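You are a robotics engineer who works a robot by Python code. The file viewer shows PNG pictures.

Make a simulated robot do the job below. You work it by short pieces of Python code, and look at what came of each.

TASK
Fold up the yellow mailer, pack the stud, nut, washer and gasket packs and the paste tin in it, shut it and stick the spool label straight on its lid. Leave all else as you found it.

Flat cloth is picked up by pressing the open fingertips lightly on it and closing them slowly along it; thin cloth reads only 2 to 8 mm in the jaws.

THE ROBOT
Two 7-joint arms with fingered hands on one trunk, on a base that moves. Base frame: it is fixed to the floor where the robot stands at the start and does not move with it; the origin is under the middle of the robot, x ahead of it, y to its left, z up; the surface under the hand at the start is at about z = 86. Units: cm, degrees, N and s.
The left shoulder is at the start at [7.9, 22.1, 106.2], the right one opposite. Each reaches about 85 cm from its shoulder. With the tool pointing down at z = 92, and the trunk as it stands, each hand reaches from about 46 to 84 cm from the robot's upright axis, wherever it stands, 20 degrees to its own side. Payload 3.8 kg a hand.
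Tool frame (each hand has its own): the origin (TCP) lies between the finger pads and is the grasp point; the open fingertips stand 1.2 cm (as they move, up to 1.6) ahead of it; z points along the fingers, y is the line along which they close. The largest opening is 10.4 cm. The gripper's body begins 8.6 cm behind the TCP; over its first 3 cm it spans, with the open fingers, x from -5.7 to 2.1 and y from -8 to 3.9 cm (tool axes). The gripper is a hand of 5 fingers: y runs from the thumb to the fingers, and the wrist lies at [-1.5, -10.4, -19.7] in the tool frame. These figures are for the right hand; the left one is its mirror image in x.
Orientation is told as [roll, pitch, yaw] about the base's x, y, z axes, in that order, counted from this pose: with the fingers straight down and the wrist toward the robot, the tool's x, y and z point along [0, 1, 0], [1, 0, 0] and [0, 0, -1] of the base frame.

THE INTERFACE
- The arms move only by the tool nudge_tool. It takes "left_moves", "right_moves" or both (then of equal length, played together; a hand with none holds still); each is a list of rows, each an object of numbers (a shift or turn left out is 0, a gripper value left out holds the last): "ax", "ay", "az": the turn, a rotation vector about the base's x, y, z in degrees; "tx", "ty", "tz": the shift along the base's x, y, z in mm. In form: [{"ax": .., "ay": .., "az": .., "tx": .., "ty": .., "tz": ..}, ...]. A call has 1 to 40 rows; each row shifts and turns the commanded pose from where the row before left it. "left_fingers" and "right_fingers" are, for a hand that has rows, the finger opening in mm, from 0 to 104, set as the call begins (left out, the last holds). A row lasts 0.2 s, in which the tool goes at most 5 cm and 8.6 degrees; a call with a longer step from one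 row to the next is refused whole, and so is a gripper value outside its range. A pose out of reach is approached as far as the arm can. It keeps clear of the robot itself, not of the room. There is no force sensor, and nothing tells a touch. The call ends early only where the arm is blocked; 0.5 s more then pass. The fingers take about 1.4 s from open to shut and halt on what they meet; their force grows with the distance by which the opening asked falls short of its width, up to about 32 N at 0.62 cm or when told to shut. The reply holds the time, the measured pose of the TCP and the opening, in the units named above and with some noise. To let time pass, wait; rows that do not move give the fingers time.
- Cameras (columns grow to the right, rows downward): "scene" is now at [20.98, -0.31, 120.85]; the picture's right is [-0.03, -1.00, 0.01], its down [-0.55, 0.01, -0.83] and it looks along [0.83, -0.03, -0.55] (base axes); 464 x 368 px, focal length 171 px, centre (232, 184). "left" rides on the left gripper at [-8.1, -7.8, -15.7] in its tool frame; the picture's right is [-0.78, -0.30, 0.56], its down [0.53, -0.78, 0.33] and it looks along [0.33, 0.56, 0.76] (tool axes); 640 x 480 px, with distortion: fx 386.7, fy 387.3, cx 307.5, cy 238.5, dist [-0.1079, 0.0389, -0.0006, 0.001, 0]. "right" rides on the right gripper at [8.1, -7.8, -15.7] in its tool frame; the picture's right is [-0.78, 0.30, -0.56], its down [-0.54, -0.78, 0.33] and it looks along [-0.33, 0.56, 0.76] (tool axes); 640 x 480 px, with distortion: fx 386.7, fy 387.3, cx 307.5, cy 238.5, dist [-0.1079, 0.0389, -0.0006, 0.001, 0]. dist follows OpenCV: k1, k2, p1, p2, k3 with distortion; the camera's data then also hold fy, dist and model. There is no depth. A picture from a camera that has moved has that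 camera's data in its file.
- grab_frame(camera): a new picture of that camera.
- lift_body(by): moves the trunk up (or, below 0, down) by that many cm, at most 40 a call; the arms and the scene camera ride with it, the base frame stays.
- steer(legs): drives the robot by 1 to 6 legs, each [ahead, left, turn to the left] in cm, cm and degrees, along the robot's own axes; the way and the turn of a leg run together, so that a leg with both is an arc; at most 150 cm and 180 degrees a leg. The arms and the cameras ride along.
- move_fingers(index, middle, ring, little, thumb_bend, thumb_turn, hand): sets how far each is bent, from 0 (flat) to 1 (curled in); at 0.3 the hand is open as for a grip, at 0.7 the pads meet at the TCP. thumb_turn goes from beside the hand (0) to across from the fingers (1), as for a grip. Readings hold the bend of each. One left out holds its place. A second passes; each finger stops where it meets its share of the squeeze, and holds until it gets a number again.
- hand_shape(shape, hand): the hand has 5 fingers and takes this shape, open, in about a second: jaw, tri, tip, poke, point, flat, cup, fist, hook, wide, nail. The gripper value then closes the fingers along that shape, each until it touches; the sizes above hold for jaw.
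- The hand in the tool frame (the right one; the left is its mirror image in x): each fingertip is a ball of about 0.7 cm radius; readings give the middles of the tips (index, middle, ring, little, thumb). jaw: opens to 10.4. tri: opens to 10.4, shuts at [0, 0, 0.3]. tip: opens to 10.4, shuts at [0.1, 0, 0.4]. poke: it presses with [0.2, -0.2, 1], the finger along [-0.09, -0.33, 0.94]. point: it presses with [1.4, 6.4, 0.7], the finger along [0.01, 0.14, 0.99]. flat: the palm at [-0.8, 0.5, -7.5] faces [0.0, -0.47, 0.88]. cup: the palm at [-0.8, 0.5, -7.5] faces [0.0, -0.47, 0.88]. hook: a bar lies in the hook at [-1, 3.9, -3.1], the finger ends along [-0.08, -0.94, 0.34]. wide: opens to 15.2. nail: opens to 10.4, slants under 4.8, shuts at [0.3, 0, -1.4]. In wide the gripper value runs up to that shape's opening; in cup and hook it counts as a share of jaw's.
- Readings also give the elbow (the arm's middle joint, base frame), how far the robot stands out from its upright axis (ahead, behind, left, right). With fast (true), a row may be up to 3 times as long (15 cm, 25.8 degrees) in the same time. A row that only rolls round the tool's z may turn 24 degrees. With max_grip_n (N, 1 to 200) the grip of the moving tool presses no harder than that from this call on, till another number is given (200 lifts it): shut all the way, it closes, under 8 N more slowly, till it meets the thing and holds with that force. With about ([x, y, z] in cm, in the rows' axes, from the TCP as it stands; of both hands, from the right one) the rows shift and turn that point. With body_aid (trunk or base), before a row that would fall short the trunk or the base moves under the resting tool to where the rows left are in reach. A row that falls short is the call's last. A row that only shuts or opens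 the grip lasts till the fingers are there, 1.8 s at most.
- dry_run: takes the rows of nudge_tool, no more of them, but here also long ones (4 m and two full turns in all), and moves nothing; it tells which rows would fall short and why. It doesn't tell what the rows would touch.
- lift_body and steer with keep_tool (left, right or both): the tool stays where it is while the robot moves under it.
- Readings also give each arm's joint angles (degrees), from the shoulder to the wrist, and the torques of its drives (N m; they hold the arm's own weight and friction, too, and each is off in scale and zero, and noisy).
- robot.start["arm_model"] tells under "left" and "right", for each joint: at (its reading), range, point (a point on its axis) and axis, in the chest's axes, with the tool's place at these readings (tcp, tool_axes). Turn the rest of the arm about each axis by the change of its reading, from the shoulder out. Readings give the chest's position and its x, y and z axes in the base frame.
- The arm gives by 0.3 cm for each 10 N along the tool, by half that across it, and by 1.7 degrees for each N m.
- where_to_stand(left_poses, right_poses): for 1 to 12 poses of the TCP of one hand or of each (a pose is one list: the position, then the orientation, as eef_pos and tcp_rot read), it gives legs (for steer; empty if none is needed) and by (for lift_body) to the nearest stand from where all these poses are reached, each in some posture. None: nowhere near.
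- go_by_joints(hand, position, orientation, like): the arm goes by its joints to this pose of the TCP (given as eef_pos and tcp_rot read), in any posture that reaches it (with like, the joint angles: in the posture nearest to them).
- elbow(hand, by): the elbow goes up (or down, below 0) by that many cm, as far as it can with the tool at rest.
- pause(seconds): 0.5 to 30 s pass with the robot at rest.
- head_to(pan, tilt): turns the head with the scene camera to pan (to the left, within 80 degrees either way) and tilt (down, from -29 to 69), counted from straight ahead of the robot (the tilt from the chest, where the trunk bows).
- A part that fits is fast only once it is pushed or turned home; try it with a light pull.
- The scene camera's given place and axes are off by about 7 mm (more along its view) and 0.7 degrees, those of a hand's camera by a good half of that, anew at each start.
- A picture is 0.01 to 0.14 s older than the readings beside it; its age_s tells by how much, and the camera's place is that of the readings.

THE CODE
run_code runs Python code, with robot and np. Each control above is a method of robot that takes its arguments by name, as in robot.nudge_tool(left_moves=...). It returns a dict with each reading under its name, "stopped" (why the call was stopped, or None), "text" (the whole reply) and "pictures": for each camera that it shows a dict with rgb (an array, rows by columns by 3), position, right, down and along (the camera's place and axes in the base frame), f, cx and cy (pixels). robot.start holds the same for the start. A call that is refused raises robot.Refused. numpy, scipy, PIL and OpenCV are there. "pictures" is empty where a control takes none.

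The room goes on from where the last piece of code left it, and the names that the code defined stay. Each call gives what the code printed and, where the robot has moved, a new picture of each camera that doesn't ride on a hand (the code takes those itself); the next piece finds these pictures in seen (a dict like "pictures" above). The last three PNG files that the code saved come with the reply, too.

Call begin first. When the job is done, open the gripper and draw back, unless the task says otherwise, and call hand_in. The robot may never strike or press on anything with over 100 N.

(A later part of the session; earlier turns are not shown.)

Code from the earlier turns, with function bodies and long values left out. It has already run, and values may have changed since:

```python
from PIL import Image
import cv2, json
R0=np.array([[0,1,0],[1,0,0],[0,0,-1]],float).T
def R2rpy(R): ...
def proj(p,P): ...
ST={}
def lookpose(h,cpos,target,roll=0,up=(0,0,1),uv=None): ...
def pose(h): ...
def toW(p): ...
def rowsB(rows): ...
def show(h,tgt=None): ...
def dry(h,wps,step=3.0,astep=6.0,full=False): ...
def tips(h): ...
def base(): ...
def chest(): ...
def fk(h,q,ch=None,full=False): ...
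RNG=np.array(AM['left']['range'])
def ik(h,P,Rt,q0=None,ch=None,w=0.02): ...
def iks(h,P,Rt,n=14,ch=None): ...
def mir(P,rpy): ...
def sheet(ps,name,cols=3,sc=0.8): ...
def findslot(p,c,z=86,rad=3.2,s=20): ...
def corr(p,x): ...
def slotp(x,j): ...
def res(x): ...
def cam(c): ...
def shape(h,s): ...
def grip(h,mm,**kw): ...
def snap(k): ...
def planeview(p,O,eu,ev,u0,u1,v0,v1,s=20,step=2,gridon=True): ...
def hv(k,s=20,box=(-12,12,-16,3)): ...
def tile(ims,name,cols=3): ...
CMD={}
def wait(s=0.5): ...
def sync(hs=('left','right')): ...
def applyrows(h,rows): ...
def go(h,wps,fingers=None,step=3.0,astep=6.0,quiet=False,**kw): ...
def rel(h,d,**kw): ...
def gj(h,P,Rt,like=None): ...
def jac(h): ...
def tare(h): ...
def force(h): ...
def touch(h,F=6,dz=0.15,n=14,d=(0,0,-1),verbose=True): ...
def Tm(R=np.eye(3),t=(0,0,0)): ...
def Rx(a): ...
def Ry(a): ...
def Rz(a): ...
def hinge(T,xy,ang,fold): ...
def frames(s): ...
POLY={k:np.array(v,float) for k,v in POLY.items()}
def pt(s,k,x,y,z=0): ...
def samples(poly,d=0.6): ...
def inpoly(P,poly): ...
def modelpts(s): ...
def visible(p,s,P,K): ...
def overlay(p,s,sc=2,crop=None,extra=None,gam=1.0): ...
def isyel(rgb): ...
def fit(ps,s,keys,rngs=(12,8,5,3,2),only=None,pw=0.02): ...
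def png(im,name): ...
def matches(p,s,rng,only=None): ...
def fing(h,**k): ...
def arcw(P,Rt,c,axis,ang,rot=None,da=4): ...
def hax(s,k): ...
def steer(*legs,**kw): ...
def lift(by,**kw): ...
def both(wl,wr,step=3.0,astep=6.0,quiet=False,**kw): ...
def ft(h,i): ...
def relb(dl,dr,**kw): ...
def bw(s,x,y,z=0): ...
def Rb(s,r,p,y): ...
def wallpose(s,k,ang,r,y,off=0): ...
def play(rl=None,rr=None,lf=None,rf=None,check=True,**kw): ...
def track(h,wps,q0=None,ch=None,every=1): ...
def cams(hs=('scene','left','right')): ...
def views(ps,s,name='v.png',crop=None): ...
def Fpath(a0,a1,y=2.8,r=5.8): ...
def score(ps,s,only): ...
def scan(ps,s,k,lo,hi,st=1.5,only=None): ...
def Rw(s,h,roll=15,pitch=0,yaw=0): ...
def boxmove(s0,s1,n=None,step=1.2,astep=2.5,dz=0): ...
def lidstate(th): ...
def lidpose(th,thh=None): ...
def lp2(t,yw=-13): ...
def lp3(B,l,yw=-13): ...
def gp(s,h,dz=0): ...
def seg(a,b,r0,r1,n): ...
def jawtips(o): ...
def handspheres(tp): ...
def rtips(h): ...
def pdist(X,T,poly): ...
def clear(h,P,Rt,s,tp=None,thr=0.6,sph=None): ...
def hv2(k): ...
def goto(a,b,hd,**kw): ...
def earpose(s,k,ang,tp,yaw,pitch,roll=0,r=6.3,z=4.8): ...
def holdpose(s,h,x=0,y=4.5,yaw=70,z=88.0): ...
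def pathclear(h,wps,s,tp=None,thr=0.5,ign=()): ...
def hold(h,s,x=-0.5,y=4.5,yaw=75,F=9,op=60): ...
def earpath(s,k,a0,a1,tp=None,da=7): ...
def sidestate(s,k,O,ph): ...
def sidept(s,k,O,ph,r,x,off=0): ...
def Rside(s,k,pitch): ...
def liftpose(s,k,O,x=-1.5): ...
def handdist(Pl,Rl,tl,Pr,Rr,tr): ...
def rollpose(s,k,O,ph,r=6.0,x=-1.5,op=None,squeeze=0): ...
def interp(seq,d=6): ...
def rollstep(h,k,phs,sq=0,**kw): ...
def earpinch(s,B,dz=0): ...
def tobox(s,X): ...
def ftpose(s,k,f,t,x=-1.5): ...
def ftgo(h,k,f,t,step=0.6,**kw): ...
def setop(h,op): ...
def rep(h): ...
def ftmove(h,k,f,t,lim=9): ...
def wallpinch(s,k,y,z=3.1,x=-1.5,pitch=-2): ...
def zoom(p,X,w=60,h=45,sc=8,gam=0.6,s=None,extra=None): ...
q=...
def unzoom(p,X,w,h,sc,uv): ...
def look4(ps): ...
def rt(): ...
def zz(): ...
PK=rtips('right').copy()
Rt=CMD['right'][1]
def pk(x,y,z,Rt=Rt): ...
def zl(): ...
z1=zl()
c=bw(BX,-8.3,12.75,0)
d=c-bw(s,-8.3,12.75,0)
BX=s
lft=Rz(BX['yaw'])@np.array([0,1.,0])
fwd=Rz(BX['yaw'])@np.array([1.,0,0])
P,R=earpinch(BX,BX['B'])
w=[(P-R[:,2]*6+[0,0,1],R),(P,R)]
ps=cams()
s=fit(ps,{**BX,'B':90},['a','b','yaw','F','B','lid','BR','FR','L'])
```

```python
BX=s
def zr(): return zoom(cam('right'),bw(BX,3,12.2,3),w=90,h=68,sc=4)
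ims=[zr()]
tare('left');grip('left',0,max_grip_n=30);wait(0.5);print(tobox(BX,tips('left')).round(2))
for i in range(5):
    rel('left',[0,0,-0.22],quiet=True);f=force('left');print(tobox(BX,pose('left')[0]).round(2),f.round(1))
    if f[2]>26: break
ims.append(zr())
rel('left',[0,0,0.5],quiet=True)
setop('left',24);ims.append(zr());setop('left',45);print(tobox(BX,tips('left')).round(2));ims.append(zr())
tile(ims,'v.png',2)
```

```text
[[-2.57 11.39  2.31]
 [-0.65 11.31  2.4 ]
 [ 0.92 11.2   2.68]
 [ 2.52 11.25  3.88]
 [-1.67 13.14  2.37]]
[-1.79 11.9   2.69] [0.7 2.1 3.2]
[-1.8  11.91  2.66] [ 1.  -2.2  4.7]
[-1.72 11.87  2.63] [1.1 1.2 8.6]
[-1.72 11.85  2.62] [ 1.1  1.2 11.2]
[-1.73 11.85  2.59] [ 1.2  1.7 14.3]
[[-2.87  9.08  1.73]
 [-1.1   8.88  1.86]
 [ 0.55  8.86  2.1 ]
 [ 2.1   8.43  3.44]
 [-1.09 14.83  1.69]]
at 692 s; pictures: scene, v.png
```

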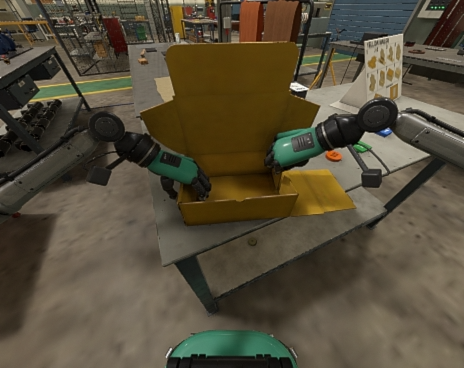

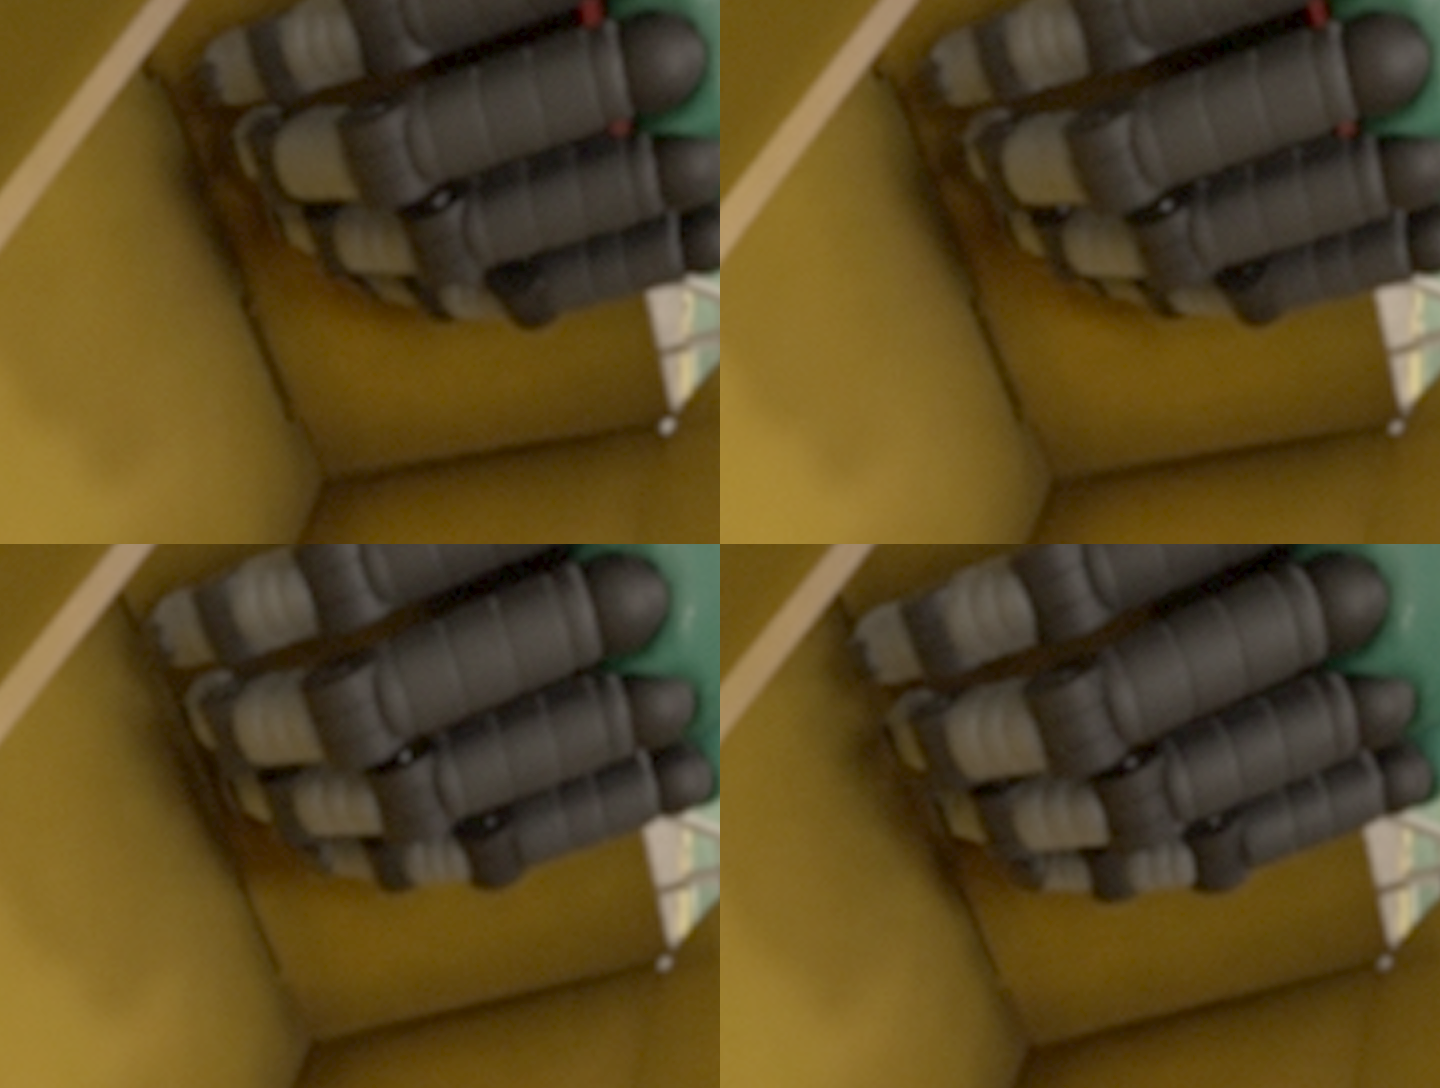

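```python
ims=[zr()]
rel('left',[0,0,1.0],quiet=True);setop('left',70);print(tobox(BX,tips('left')).round(2));wait(1);ims.append(zr())
setop('left',95);print(tobox(BX,tips('left')).round(2));wait(1);ims.append(zr())
p=cam('left');ims.append(cv2.resize(overlay(p,None,1),(720,544)))
tile(ims,'v.png',2)
```

```text
[[-2.84  7.83  3.  ]
 [-1.17  7.7   2.95]
 [ 0.53  7.4   3.26]
 [ 1.84  7.77  4.44]
 [-0.67 16.09  2.81]]
[[-3.    6.69  2.89]
 [-1.23  6.38  2.99]
 [ 0.43  6.22  3.43]
 [ 2.02  6.24  5.21]
 [-0.21 17.3   2.88]]
at 697 s; pictures: scene, v.png
```

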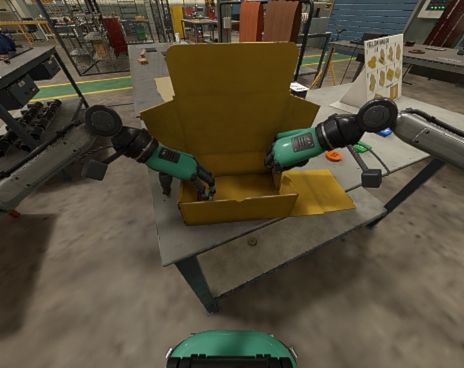

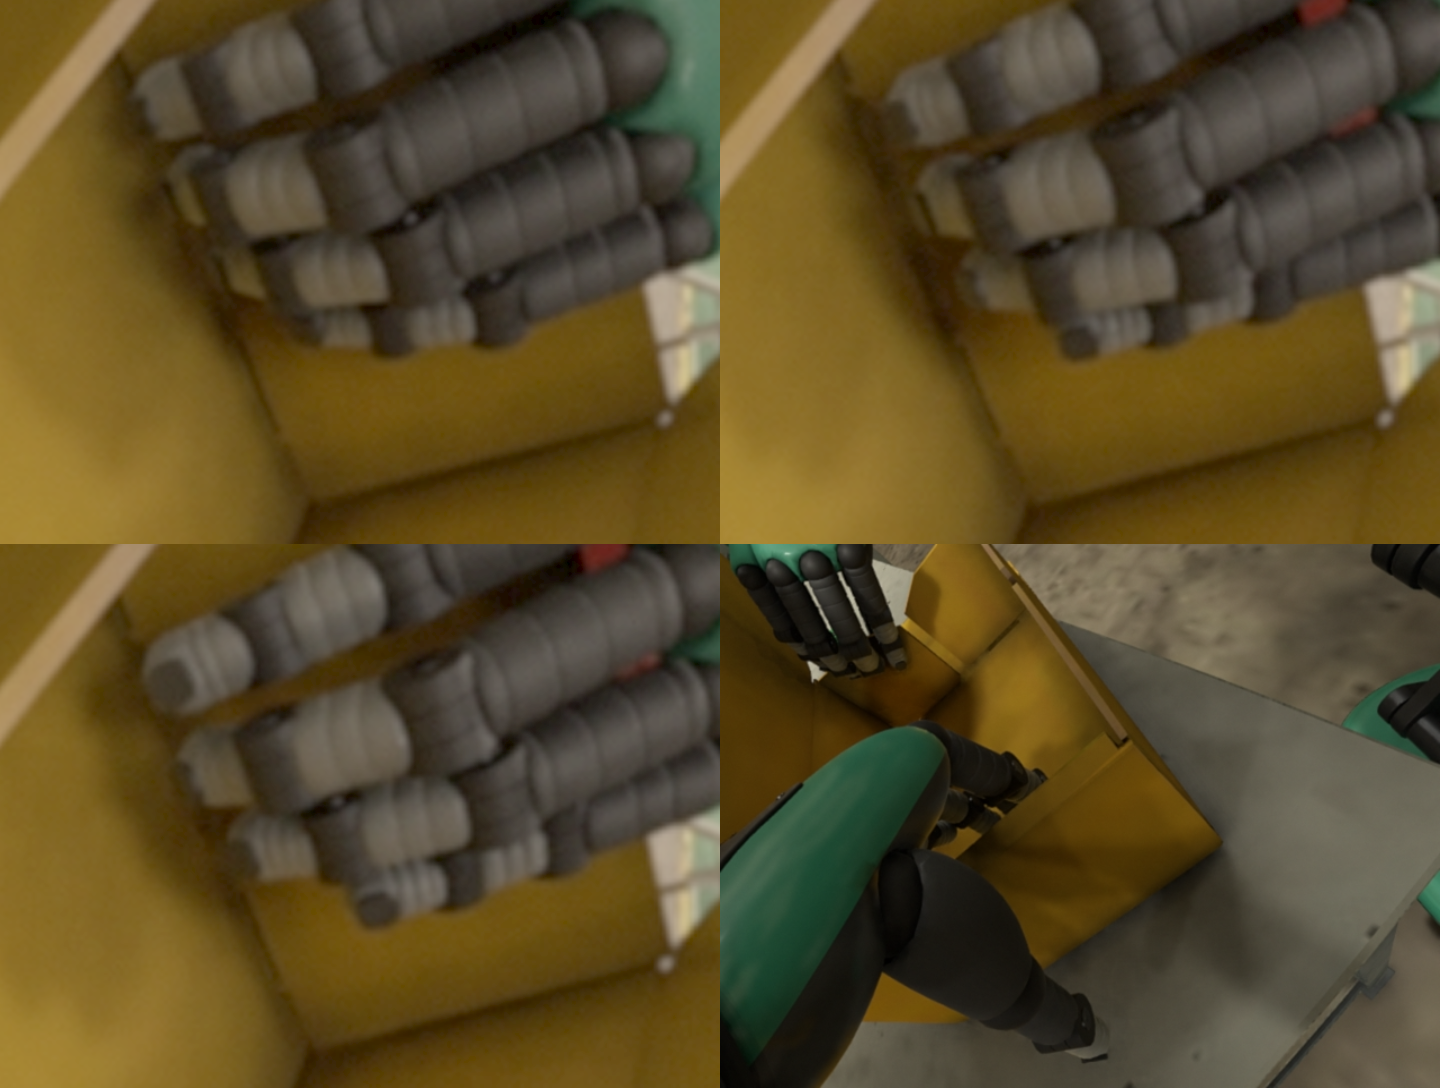

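```python
ims=[zr()]
P0,R0_=earpinch(BX,90);go('right',(P0,R0_),quiet=True);print(force('right').round(1))
setop('right',26)
P,R=CMD['right'];wait(0.5);ims.append(zr())
go('right',(P-R[:,2]*7+np.array([0,0,2.]),R));wait(1)
ims.append(zr())
p=cam('left');ims.append(cv2.resize(overlay(p,None,1),(720,544)))
tile(ims,'v.png',2)
```

```text
[-0.4  1.2  2.3]
right [ 36.25  53.21 100.47] [-28.3   0.1  72.1] err [ 0.19  0.15 -0.03] open 3.52 q [ 82  65 -54 119 101 -66 -54]
at 702 s; pictures: scene, v.png
```

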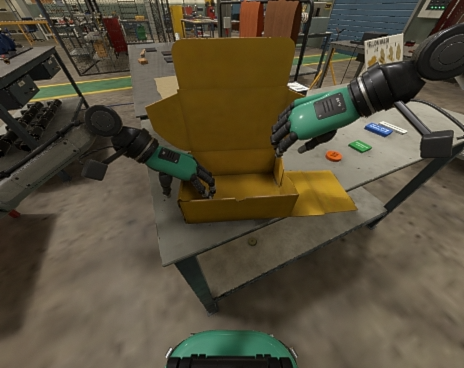

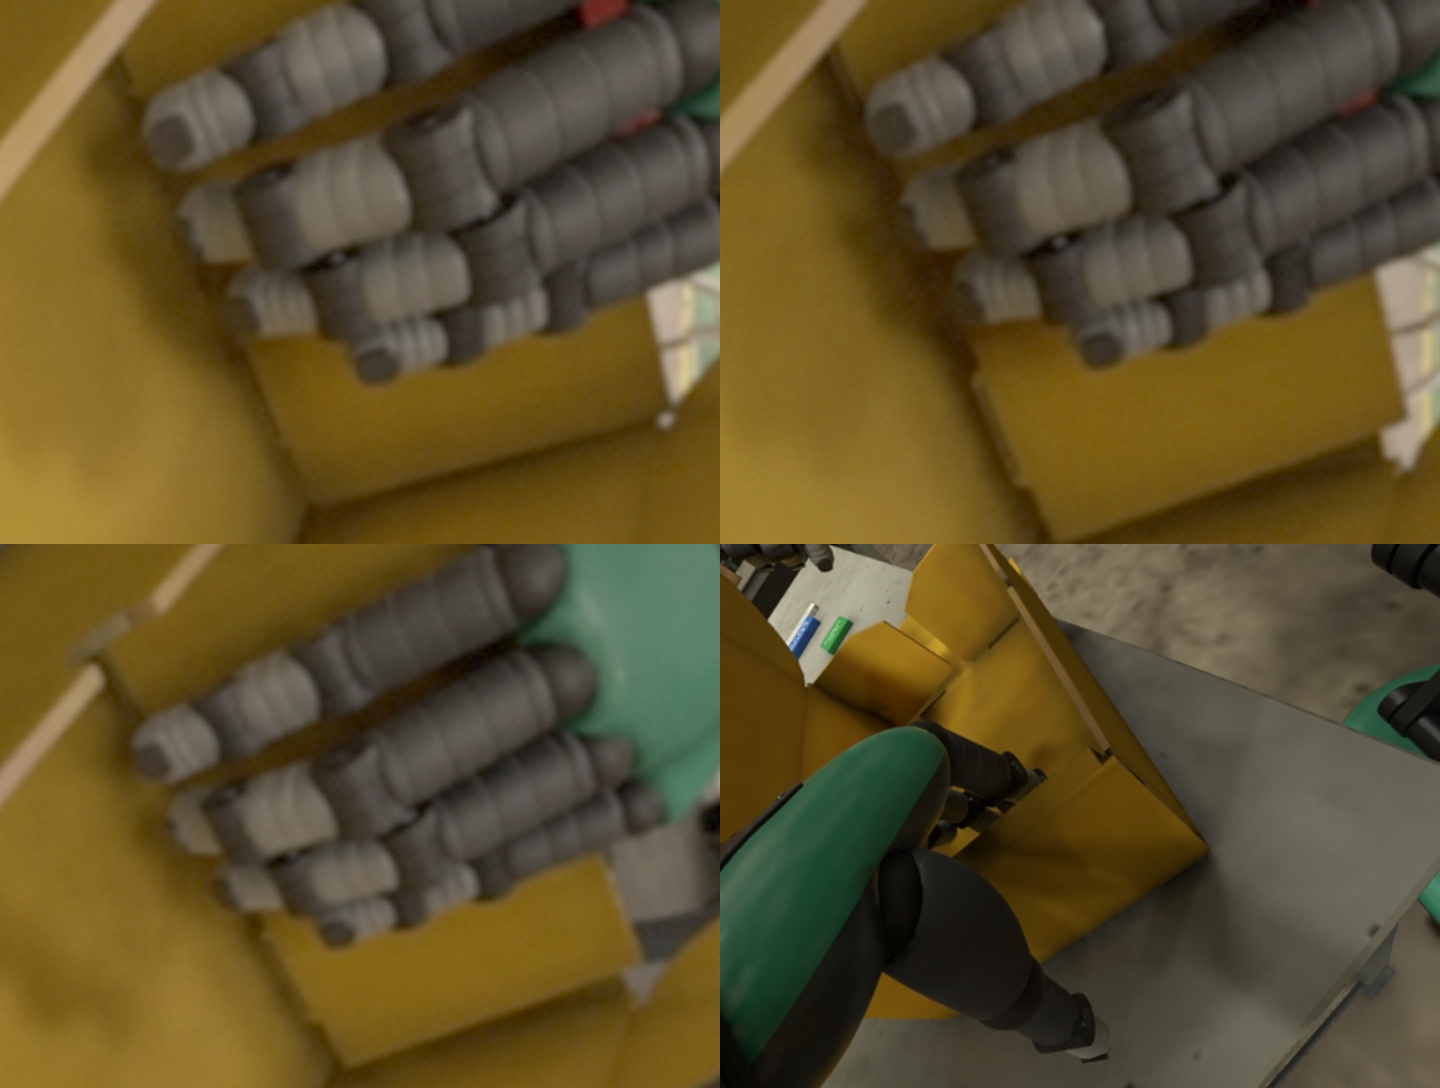

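```python
rel('left',-lft*1.5+[0,0,2],quiet=True)
for i in range(4): rel('left',[0,0,2.5],quiet=True)
wait(0.5)
ps=cams()
s={**BX,'B':83,'Li':140}
s=fit(ps,s,['a','b','yaw','F','B','lid','BR','FR','L']);s=scan(ps,s,'Li',90,180);s=fit(ps,s,['a','b','yaw','F','B','L','Li'])
views(ps,s,'v.png')
```

```text
fit {'a': 40.77, 'b': 64.51, 'yaw': -19.47, 'F': 87.19, 'B': 84.62, 'lid': 9.32, 'BR': 88.36, 'FR': 86.95, 'L': 87.6} n 984 med 0.47
scan Li [(159.0, 191), (139.5, 187), (147.0, 185)] med 151
fit {'a': 40.77, 'b': 64.51, 'yaw': -19.48, 'F': 87.17, 'B': 84.64, 'L': 87.28, 'Li': 158.21} n 1013 med 0.48
at 705 s; pictures: scene, v.png
```

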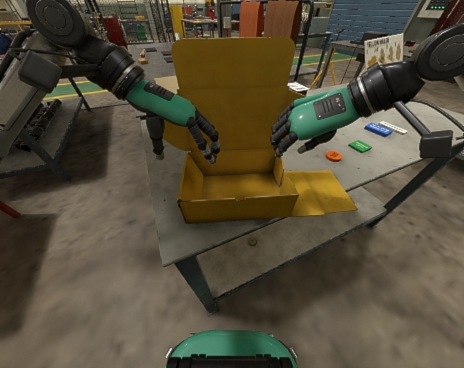

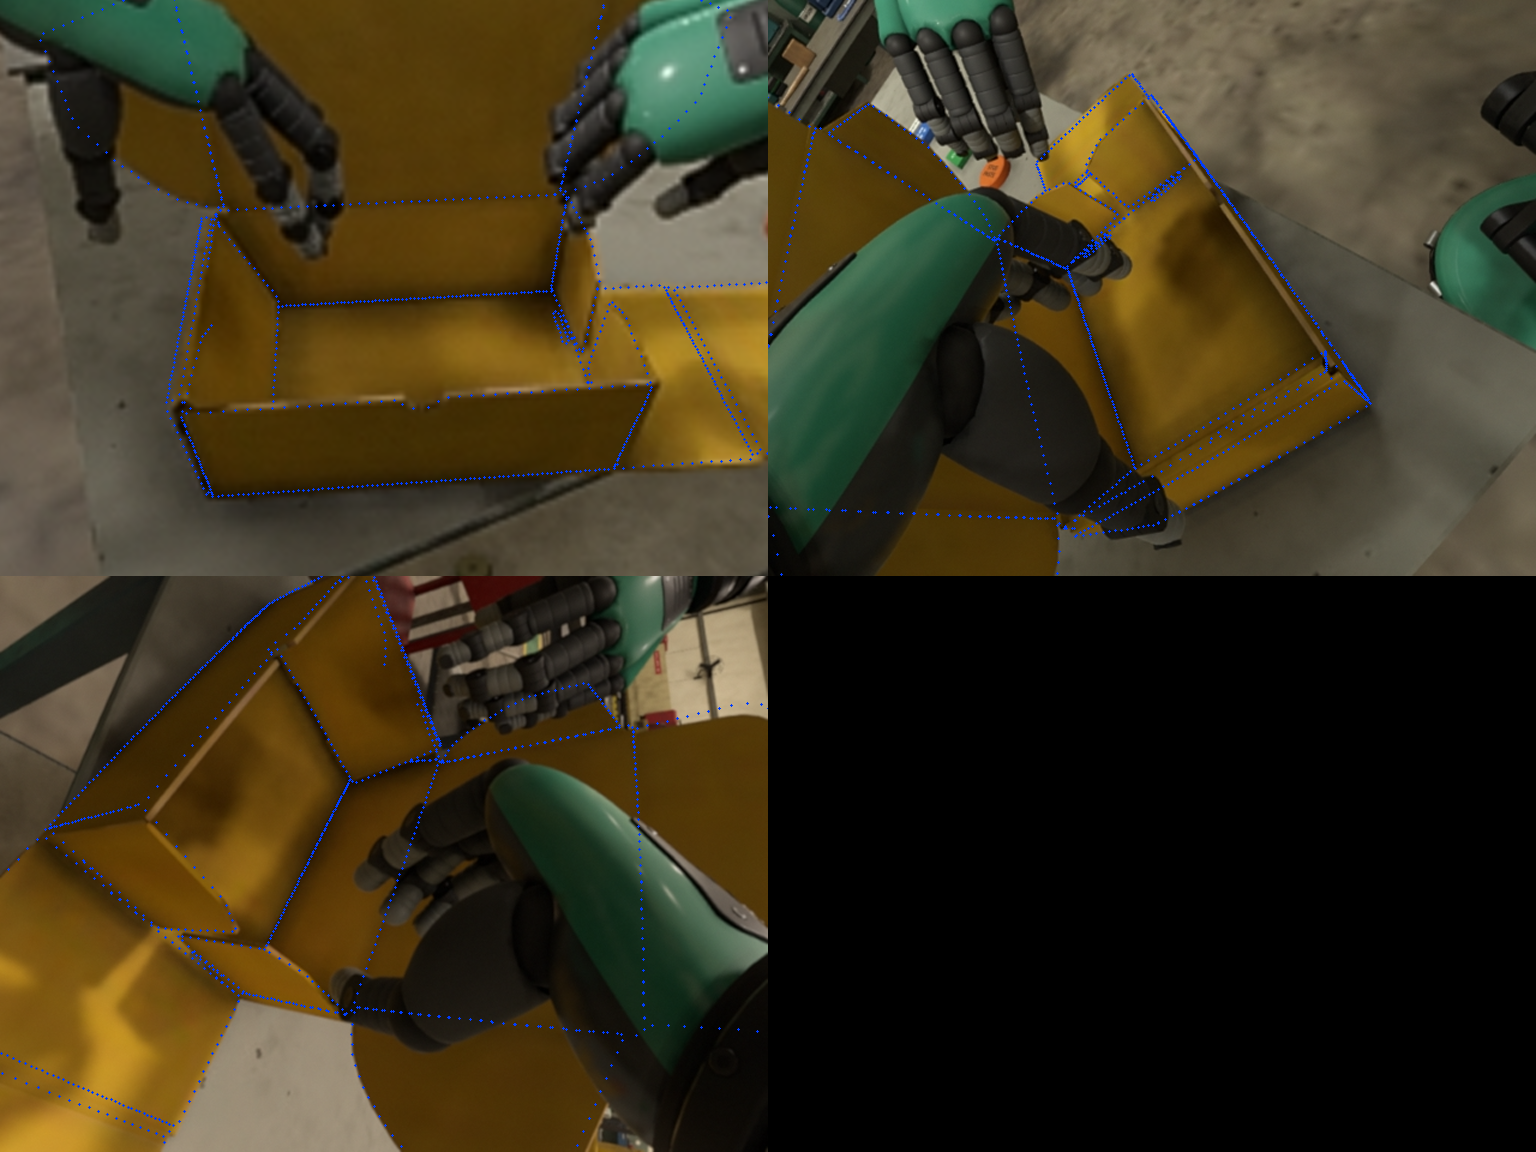

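```python
BX=s;lft=Rz(BX['yaw'])@np.array([0,1.,0]);fwd=Rz(BX['yaw'])@np.array([1.,0,0]);out=-lft
rel('left',lft*14+[0,0,4]-fwd*2)
def findlook(h,cpos,tg,s,tp=None,top=5,uvs=((307,238),(200,150),(150,300),(400,100)),other=None):
    res=[];q0=np.array(ST[h+'_joint angles']);tp=rtips(h) if tp is None else tp;sph=handspheres(tp)
    for uv in uvs:
        if h=='left': uv=(615-uv[0],uv[1])
        for roll in range(-180,180,20):
            P,Rt=lookpose(h,cpos,tg,roll,uv=uv)
            if s is not None and clear(h,P,Rt,s,thr=1.0,sph=sph): continue
            q,e=ik(h,P,Rt,q0,None)
            if e>0.3: continue
            m=np.minimum(q-RNG[:,0],RNG[:,1]-q).min()
            res.append((np.abs(q-q0).max()+max(0,8-m)*10,roll,uv,P,Rt,q))
    res.sort(key=lambda r:r[0])
    for r in res[:top]: print(round(r[0]),r[1],r[2],r[3].round(1),R2rpy(r[4]).round(),r[5].round().astype(int))
    return res
r1=findlook('right',bw(BX,-1,-3,14),bw(BX,2,11,1),BX)
print()
r2=findlook('right',bw(BX,-19,8,15),bw(BX,-7.8,12,8),BX)
```

```text
left [ 44.61  89.09 104.98] [   0.    -2.  -113.1] err [-0.08  0.02 -0.29] open 9.43 q [ 70  62 -27 109 116 -99 -40]

56 -140 (150, 300) [43.6 83.4 96.3] [-58.  26.  86.] [ 99  11 -87 116  45 -69 -29]
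60 -160 (150, 300) [42.6 84.8 94.6] [-58.  44.  96.] [103   5 -92 114  50 -73 -42]
62 -120 (150, 300) [44.3 81.4 97.6] [-55.   9.  76.] [ 93  17 -82 120  39 -66 -15]
65 -140 (200, 150) [ 44.8  77.3 100. ] [-73.  29.  61.] [110  10 -94 118  36 -82 -12]
65 -180 (150, 300) [41.3 85.5 92.6] [-51.  60. 111.] [105  -1 -96 113  52 -78 -56]
at 707 s; pictures: scene
```

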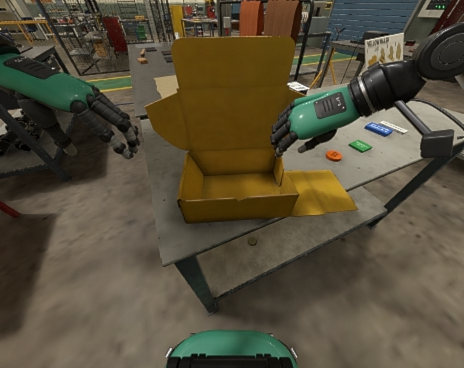

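```python
rel('left',lft*10+[0,0,2]-fwd*2)
_,_,_,P,Rt,q=r1[2]
print(tobox(BX,P).round(1),tobox(BX,fk('right',q,None,True)[2][3:]).round())
w=[(bw(BX,-5,4,19),Rb(BX,-20,-15,88)),(P+[0,0,5],Rt),(P,Rt)]
print(dry('right',w),pathclear('right',w,BX,None,0.8))
go('right',w)
p=cam('right');Image.fromarray(overlay(p,None,2,gam=0.7)).save('r.png');pB=p
```

```text
left [ 46.14  99.24 107.17] [   0.    -2.  -113.1] err [ 0.01  0.08 -0.1 ] open 9.43 q [  64   77  -20  102  126 -105  -52]
Traceback (most recent call last):
  File "code117", line 2, in <module>
    _,_,_,P,Rt,q=r1[2]
                 ~~^^^
IndexError: list index out of range
at 708 s; pictures: scene
```

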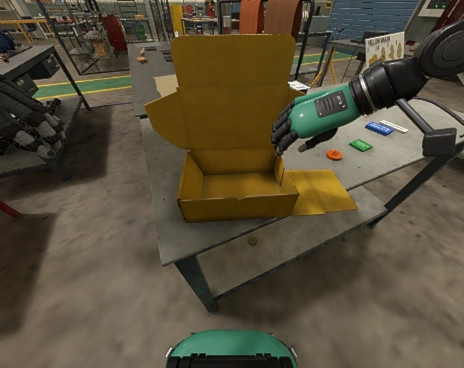

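```python
_,_,_,P,Rt,q=r2[2]
w=[(bw(BX,-5,4,19),Rb(BX,-20,-15,88)),(P+[0,0,5],Rt),(P,Rt)]
print(dry('right',w),pathclear('right',w,BX,None,0.8))
go('right',w)
p=cam('right');pB=p
tile([overlay(p,None,1.125,gam=0.7),zoom(p,bw(BX,-7.8,12.2,8.3),w=60,h=45,sc=6,gam=0.6)],'r.png',2)
for cp in[(-10,-3,16),(-8,0,18),(-12,2,17)]:
    print(cp);findlook('right',bw(BX,*cp),bw(BX,3,11,1),BX,top=3,uvs=((307,238),(200,150),(150,300),(100,380),(100,200)))
```

```text
every row is in reach True
right [44.4  81.57 97.74] [-55.4   9.2  76.2] err [0.11 0.18 0.19] open 3.72 q [ 97  17 -85 120  40 -64 -12]
(-10, -3, 16)
34 -100 (100, 200) [48.7 70.6 99.4] [-52.  -4.  82.] [ 79  35 -64 115  63 -47 -46]
38 -120 (200, 150) [48.5 69.9 97.7] [-56.  19.  84.] [ 88  32 -74 115  56 -58 -50]
50 -120 (100, 200) [47.4 73.9 99.9] [-60.  10.  94.] [ 82  33 -68 116  65 -49 -62]
(-8, 0, 18)
44 -100 (150, 300) [48.6 75.2 95.6] [-34.   0.  91.] [ 85  23 -68  98  83 -59 -56]
49 -120 (100, 200) [50.  75.1 98.8] [-51.  14.  94.] [ 90  24 -72 105  70 -56 -61]
64 -140 (100, 200) [48.2 78.1 98.4] [-55.  27. 107.] [ 92  22 -75 108  72 -58 -76]
(-12, 2, 17)
23 -120 (100, 200) [48.7 74.1 99.5] [-56.  12.  79.] [ 91  26 -75 114  50 -59 -35]
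23 -80 (100, 380) [48.2 75.1 98.2] [-34. -22.  70.] [ 74  31 -63 112  63 -43 -23]
32 -100 (100, 380) [47.  77.9 97.6] [-40.  -9.  86.] [ 80  26 -67 109  72 -50 -42]
at 712 s; pictures: scene, r.png
```

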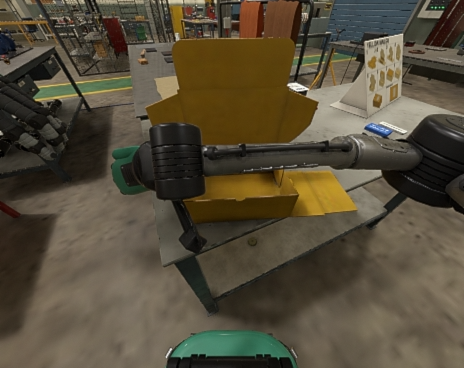

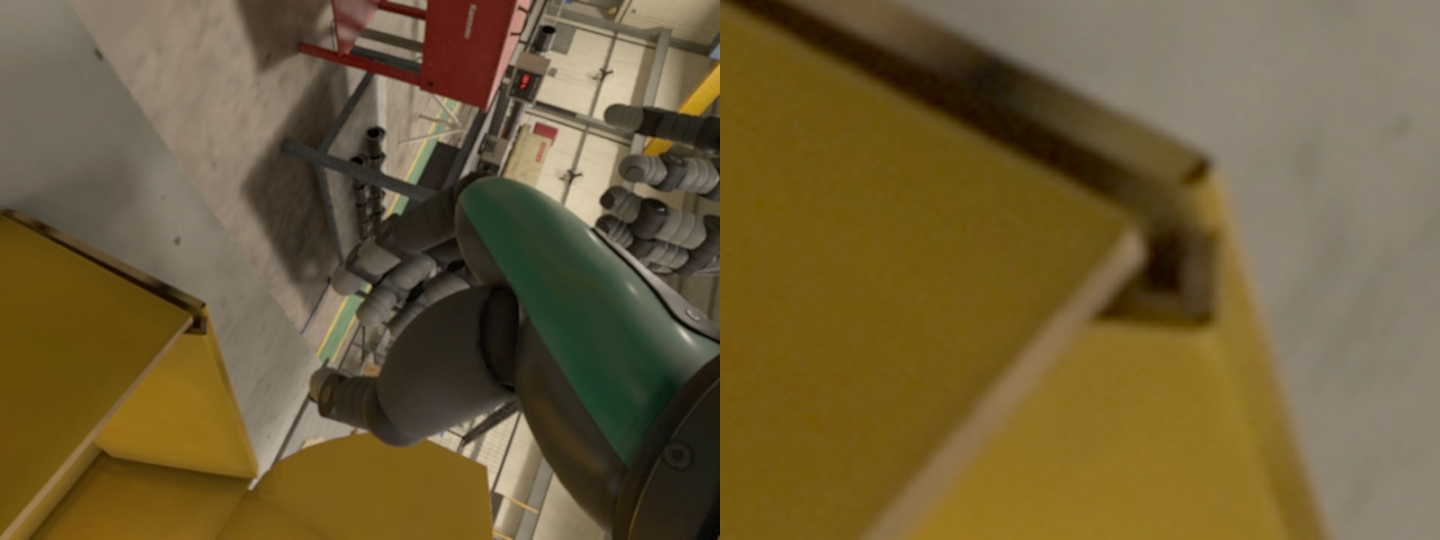

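```python
def rect(p,O,U,V,ur,vr,ppc=120,gam=0.6,gridstep=0.5):
    us=np.arange(ur[0],ur[1],1/ppc);vs=np.arange(vr[1],vr[0],-1/ppc)
    X=O+us[None,:,None]*U+vs[:,None,None]*V
    uv=proj(p,X.reshape(-1,3)).reshape(len(vs),len(us),2).astype(np.float32)
    im=cv2.remap(p['rgb'],uv[...,0],uv[...,1],cv2.INTER_CUBIC);im=(255*(im/255.)**gam).astype(np.uint8)
    if gridstep:
        for u in np.arange(np.ceil(ur[0]/gridstep)*gridstep,ur[1],gridstep):
            x=int((u-ur[0])*ppc);cv2.putText(im,'%g'%round(u,2),(x,12),0,0.4,(0,0,255),1)
            for v in np.arange(np.ceil(vr[0]/gridstep)*gridstep,vr[1],gridstep): cv2.circle(im,(x,int((vr[1]-v)*ppc)),1,(0,0,255),-1)
        for v in np.arange(np.ceil(vr[0]/gridstep)*gridstep,vr[1],gridstep): cv2.putText(im,'%g'%round(v,2),(0,int((vr[1]-v)*ppc)),0,0.4,(0,0,255),1)
    return im
UP=np.array([0,0,1.])
a=rect(pB,bw(BX,-7.75,0,0),-lft,UP,(-14,-10),(6.5,10.5),160)
_,_,_,P,Rt,q=findlook('right',bw(BX,-10,-3,16),bw(BX,3,11,1),BX,top=1,uvs=((200,150),))[0]
w=[(CMD['right'][0]+[0,0,3],CMD['right'][1]),(P+[0,0,2],Rt),(P,Rt)];print(dry('right',w),pathclear('right',w,BX,None,0.8));go('right',w)
pC=cam('right')
Image.fromarray(a).save('z.png');Image.fromarray(overlay(pC,None,2,gam=0.6)).save('r.png')
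```

```text
38 -120 (200, 150) [48.5 69.9 97.7] [-56.  19.  84.] [ 88  32 -74 115  56 -58 -50]
every row is in reach True
right [48.8  70.04 97.77] [-56.5  18.9  83.8] err [0.28 0.16 0.1 ] open 3.72 q [ 99  33 -85 114  59 -51 -45]
at 714 s; pictures: scene, z.png, r.png
```

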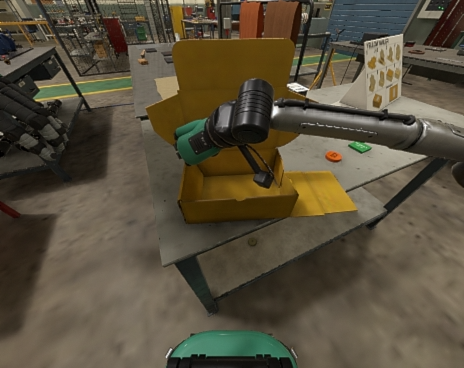

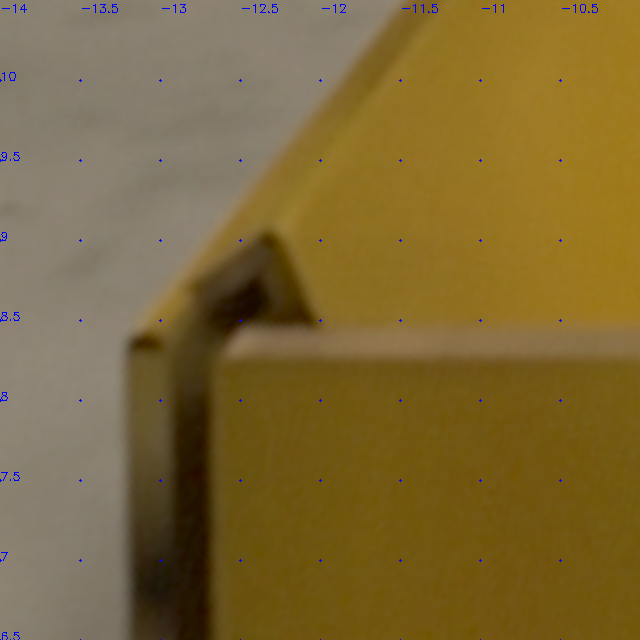

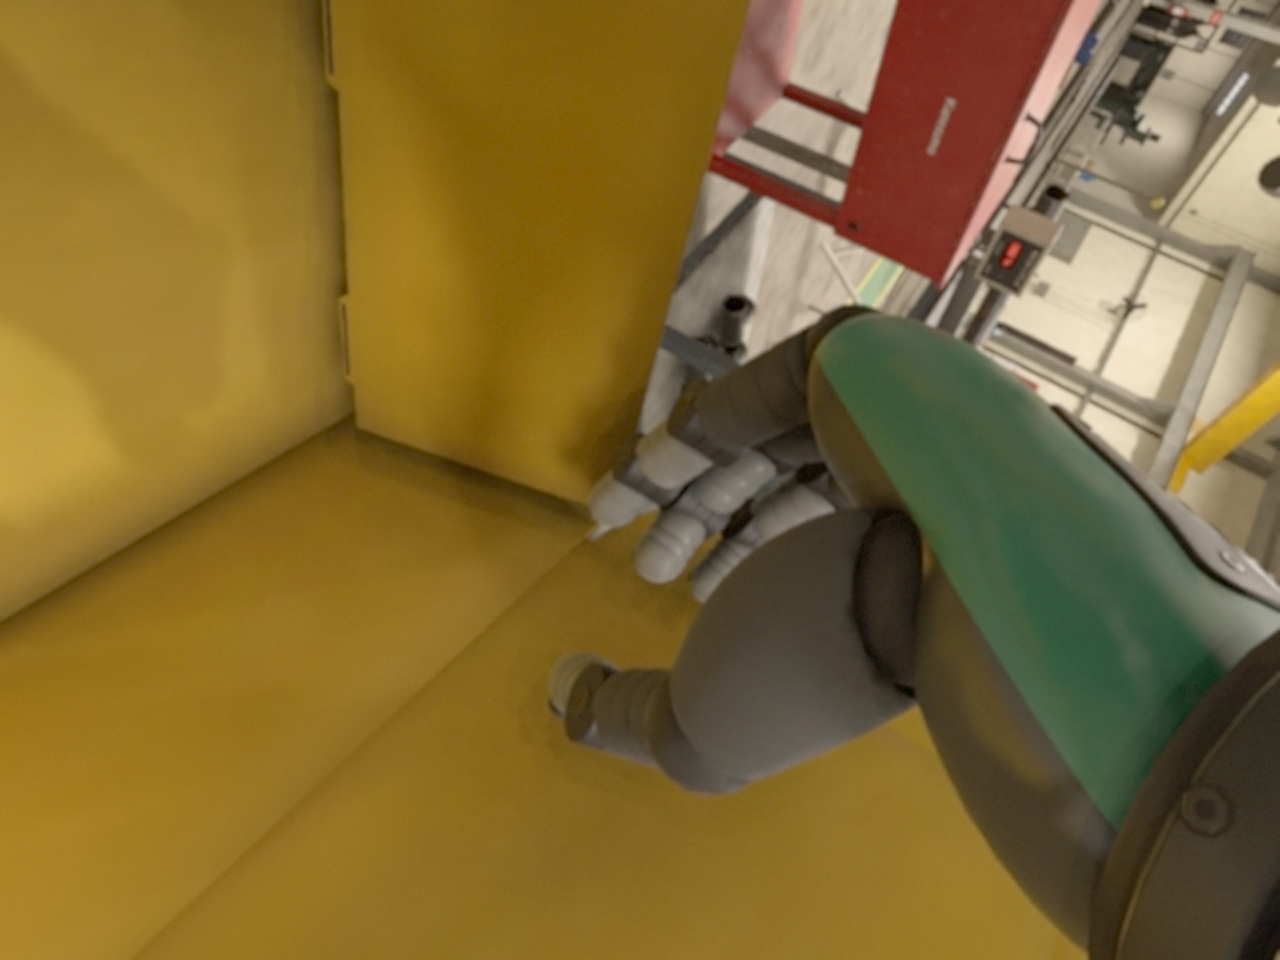

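```python
w=[(CMD['right'][0]+[0,0,4]-fwd*3,CMD['right'][1]),(bw(BX,-4,0,18),Rb(BX,-15,-15,88))]
P,R=earpinch(BX,BX['B']);w+=[(P-R[:,2]*8+[0,0,1.5],R),(P-R[:,2]*5+[0,0,0.5],R),(P,R)]
print(dry('right',w),pathclear('right',w,BX,None,0.2));go('right',w,fingers=36)
grip('right',0,max_grip_n=14);wait(0.5);tare('right')
for B in np.arange(86,98,1.5):
    go('right',earpinch(BX,B),quiet=True);f=force('right');print(round(B,1),(Rz(-BX['yaw'])@f).round(1))
    if np.linalg.norm(f)>6: break
Pw,Rw_=wallpinch(BX,'L',12.3,2.8,x=-0.5)
w=[(Pw+[0,0,13],Rw_),(Pw,Rw_)]
print(dry('left',w),pathclear('left',w,BX,jawtips(80),0.3))
go('left',w[0],fingers=80);go('left',w[1])
ps=cams();s=fit(ps,{**BX,'B':89},['a','b','yaw','F','B','lid','BR','FR','L','Li']);views(ps,s,'v.png')
```

```text
every row is in reach True
right [39.92 51.69 93.07] [-28.2   0.3  70.5] err [0.27 0.1  0.24] open 3.51 q [ 85  63 -71 112  98 -54 -59]
86.0 [-0.  -0.3  1.6]
87.5 [-0.5 -0.5  3.9]
89.0 [-0.3 -0.3  3.9]
90.5 [-0.   0.4  3.4]
92.0 [ 0.4 -0.   4.7]
93.5 [2.6 0.2 6.4]
every row is in reach True
left [ 44.43  76.33 101.74] [  -0.3   -1.8 -109.3] err [ 0.03  0.05 -0.18] open 8.1 q [ 76  44 -40 105 100 -92 -29]
left [44.52 76.27 88.77] [  -0.3   -2.  -109.4] err [ 0.12 -0.01 -0.15] open 8.1 q [ 60  48 -44 108  93 -79 -38]
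fit {'a': 40.47, 'b': 64.45, 'yaw': -20.39, 'F': 89.24, 'B': 91.02, 'lid': 4.42, 'BR': 91.35, 'FR': 88.99, 'L': 89.09, 'Li': 161.64} n 608 med 0.28
at 729 s; pictures: scene, v.png
```

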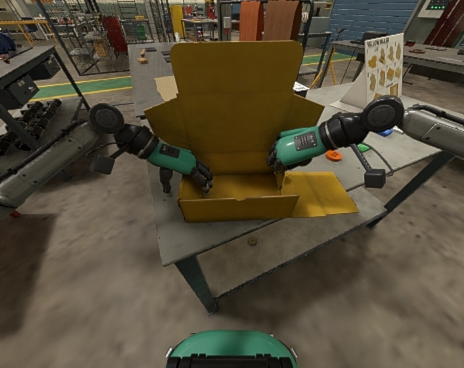

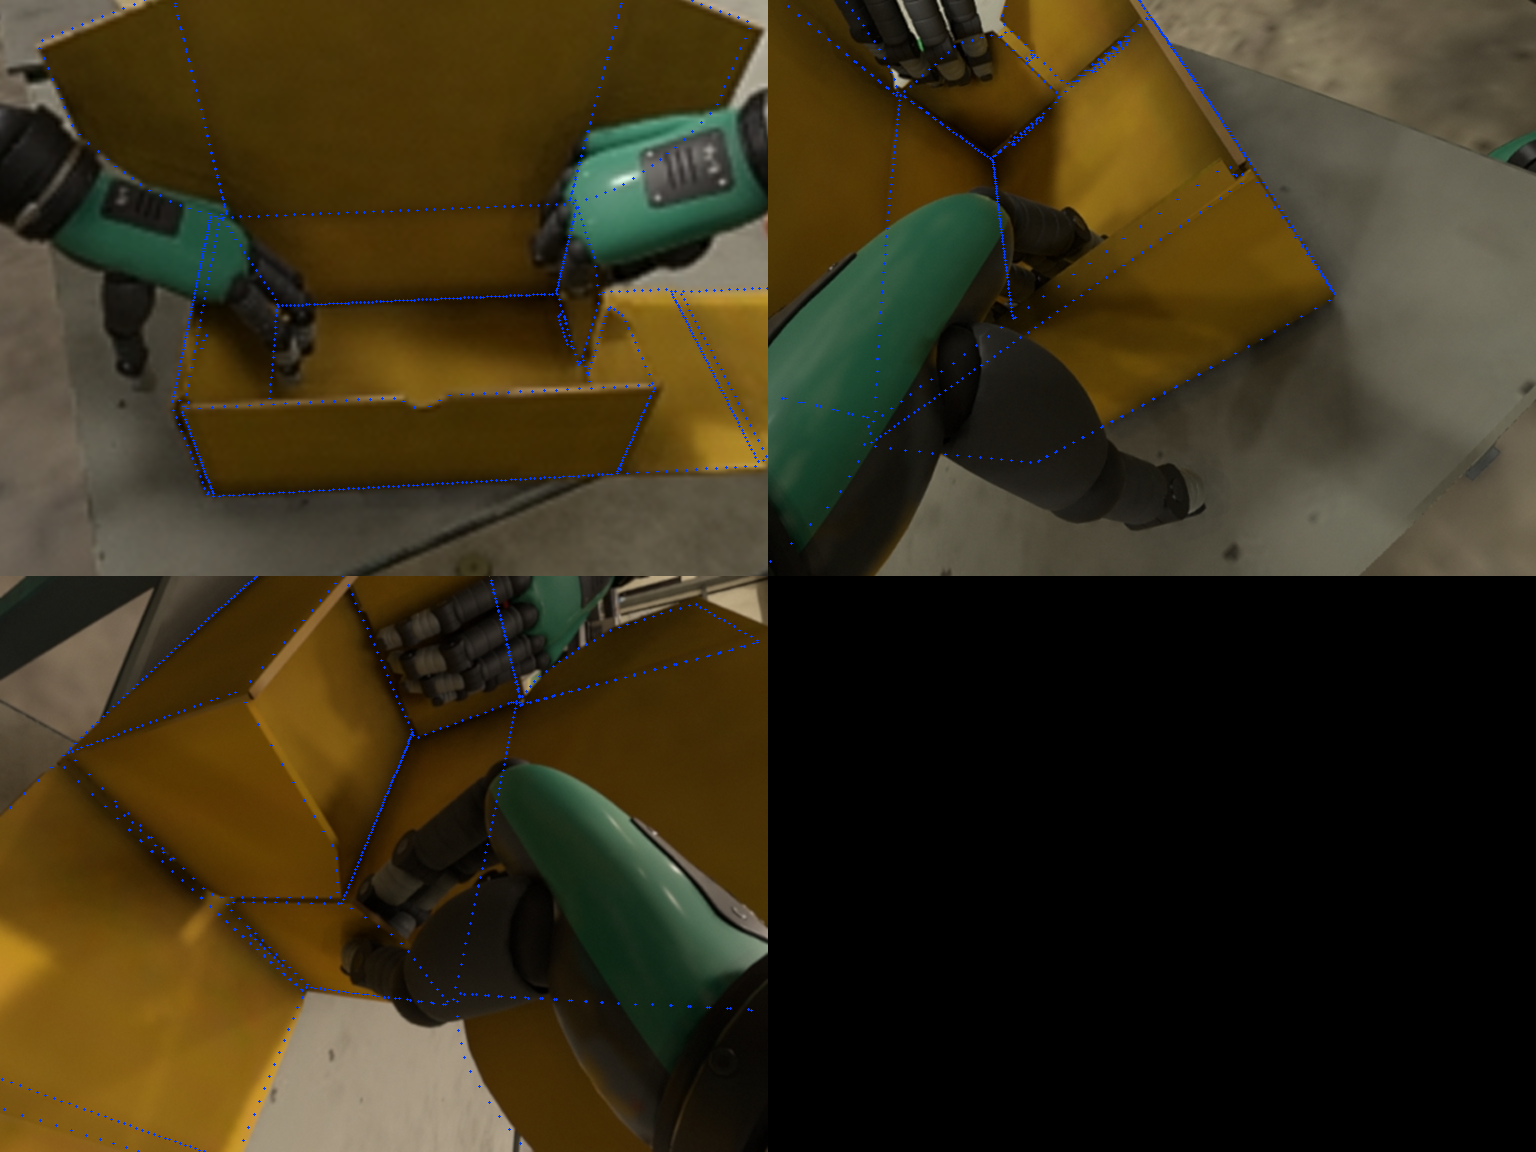

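```python
BX=s;BX['F']=87.5;lft=Rz(BX['yaw'])@np.array([0,1.,0]);fwd=Rz(BX['yaw'])@np.array([1.,0,0]);out=-lft
for k in('FL','BL','L','Lr','Li','F','B'): print(k,np.round(POLY[k],2).tolist())
for k,F in(('FL',90),('FL',87.5),('BL',90),('BL',85)):
    t={**BX,'F':F,'B':F,'FL':90,'BL':90};print(k,F,[tobox(BX,pt(t,k,*v)).round(2)[[0,2]].tolist() for v in POLY[k]])
for rol in(-20,-15,15,20):
  for z in(4,3.5,3,2.5):
    Rr=Rb(BX,rol,-2,-90);P=bw(BX,-0.5,12.3,z)
    print(rol,z,clear('left',P,Rr,{**BX,'Li':180,'L':90},jawtips(8),0.15))
```

```text
FL [[0.0, 0.25], [7.6, 0.25], [7.9, 0.55], [7.9, 6.9], [5.6, 8.15], [0.0, 8.5]]
BL [[0.0, -0.25], [7.6, -0.25], [7.9, -0.55], [7.9, -6.9], [5.6, -8.15], [0.0, -8.5]]
L [[0.0, -8.3], [8.8, -8.3], [8.8, 8.3], [0.0, 8.3]]
Lr [[0.0, -7.95], [0.7, -7.95], [0.7, 7.95], [0.0, 7.95]]
Li [[0.0, -7.95], [8.6, -7.95], [8.6, 7.9], [0.0, 7.95]]
F [[0.0, -12.4], [8.7, -12.4], [8.7, -1.1], [8.0, -0.8], [7.7, 0.0], [8.0, 0.8], [8.7, 1.1], [8.7, 12.4], [0.0, 12.4]]
B [[0.0, -12.4], [8.6, -12.4], [8.6, 12.4], [0.0, 12.4]]
FL 90 [[-8.3, 0.25], [-0.7, 0.25], [-0.4, 0.55], [-0.4, 6.9], [-2.7, 8.15], [-8.3, 8.5]]
FL 87.5 [[-8.31, 0.25], [-0.72, 0.58], [-0.43, 0.89], [-0.71, 7.24], [-3.06, 8.39], [-8.67, 8.49]]
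BL 90 [[8.35, 0.25], [0.75, 0.25], [0.45, 0.55], [0.45, 6.9], [2.75, 8.15], [8.35, 8.5]]
BL 85 [[8.37, 0.25], [0.8, 0.91], [0.53, 1.24], [1.08, 7.56], [3.48, 8.61], [9.09, 8.47]]
-20 4 FL:tip0 -0.2 | lid:palm -0.1,f3 -0.0 | DL:wrist -2.0,palm -1.3 | L:tip4 -0.1 | Li:tip0 0.0,tip1 0.0,tip3 0.1,tip2 0.1
-20 3.5 FL:tip0 -0.2 | lid:palm -0.1,f3 0.0 | DL:wrist -2.0,palm -1.2 | L:tip4 -0.1 | Li:tip0 0.0,tip1 0.0,tip3 0.1,tip2 0.1
-20 3 FL:tip0 -0.2 | lid:palm -0.0,f3 0.1 | DL:wrist -2.0,palm -1.2 | L:tip4 -0.1 | Li:tip0 0.0,tip1 0.0,tip3 0.1,tip2 0.1
-20 2.5 FL:tip0 -0.2 | lid:palm 0.0,f3 0.1 | DL:wrist -1.9,palm -1.1 | L:tip4 -0.1 | Lr:palm 0.1 | Li:tip0 0.0,tip1 0.0,palm 0.1,tip3 0.1
-15 4 FL:tip0 -0.2 | DL:wrist -1.3,palm -0.4 | L:tip4 -0.1 | Li:tip0 0.0,tip1 0.0,tip3 0.1,tip2 0.1
-15 3.5 FL:tip0 -0.2 | DL:wrist -1.2,palm -0.3 | L:tip4 -0.1 | Li:tip0 0.0,tip1 0.0,tip3 0.1,tip2 0.1
-15 3 FL:tip0 -0.2 | DL:wrist -1.2,palm -0.3 | L:tip4 -0.1 | Li:tip0 0.0,tip1 0.0,tip3 0.1,tip2 0.1
-15 2.5 FL:tip0 -0.2 | DL:wrist -1.2,palm -0.2 | L:tip4 -0.1 | Li:tip0 0.0,tip1 0.0,tip3 0.1,tip2 0.1
15 4 FL:tip0 -0.2 | L:tip4 -0.1 | Li:tip1 0.0,tip0 0.0,tip3 0.0,tip2 0.1
15 3.5 FL:tip0 -0.2 | L:tip4 -0.1 | Li:tip1 0.0,tip0 0.0,tip3 0.0,tip2 0.1
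15 3 FL:tip0 -0.2 | L:tip4 -0.1 | Li:tip1 0.0,tip0 0.0,tip3 0.0,tip2 0.1
15 2.5 FL:tip0 -0.2 | L:tip4 -0.1 | Li:tip1 0.0,tip0 0.0,tip3 0.0,tip2 0.1
20 4 FL:tip0 -0.2 | L:tip4 -0.1 | Li:tip1 0.0,tip3 0.0,tip0 0.0,tip2 0.1
20 3.5 FL:tip0 -0.2 | L:tip4 -0.1 | Li:tip1 0.0,tip3 0.0,tip0 0.0,tip2 0.1
20 3 FL:tip0 -0.2 | L:tip4 -0.1 | Li:tip1 0.0,tip3 0.0,tip0 0.0,tip2 0.1
20 2.5 FL:tip0 -0.2 | L:tip4 -0.1 | Li:tip1 0.0,tip3 0.0,tip0 0.0,tip2 0.1
at 729 s; pictures: none, as the robot has not moved
```

```python
a=overlay(pC,None,10,(150,135,200,205),gam=0.6);b=overlay(pC,None,10,(140,0,190,70),gam=0.6)
def st(im):
    im=im.astype(float);lo,hi=np.percentile(im,1,(0,1)),np.percentile(im,99.5,(0,1));return np.clip((im-lo)/(hi-lo)*255,0,255).astype(np.uint8)
g=lambda im:np.dstack([st(im)[...,0]]*3)
tile([g(a),g(b)],'z.png',2)
print(tobox(BX,pC['position']))
p=cam('scene');p2=cam('right')
Image.fromarray(overlay(p2,None,2,gam=0.6)).save('r.png')
```

```text
[-9.41804865 -2.90772617 16.13310403]
at 729 s; pictures: z.png, r.png
```

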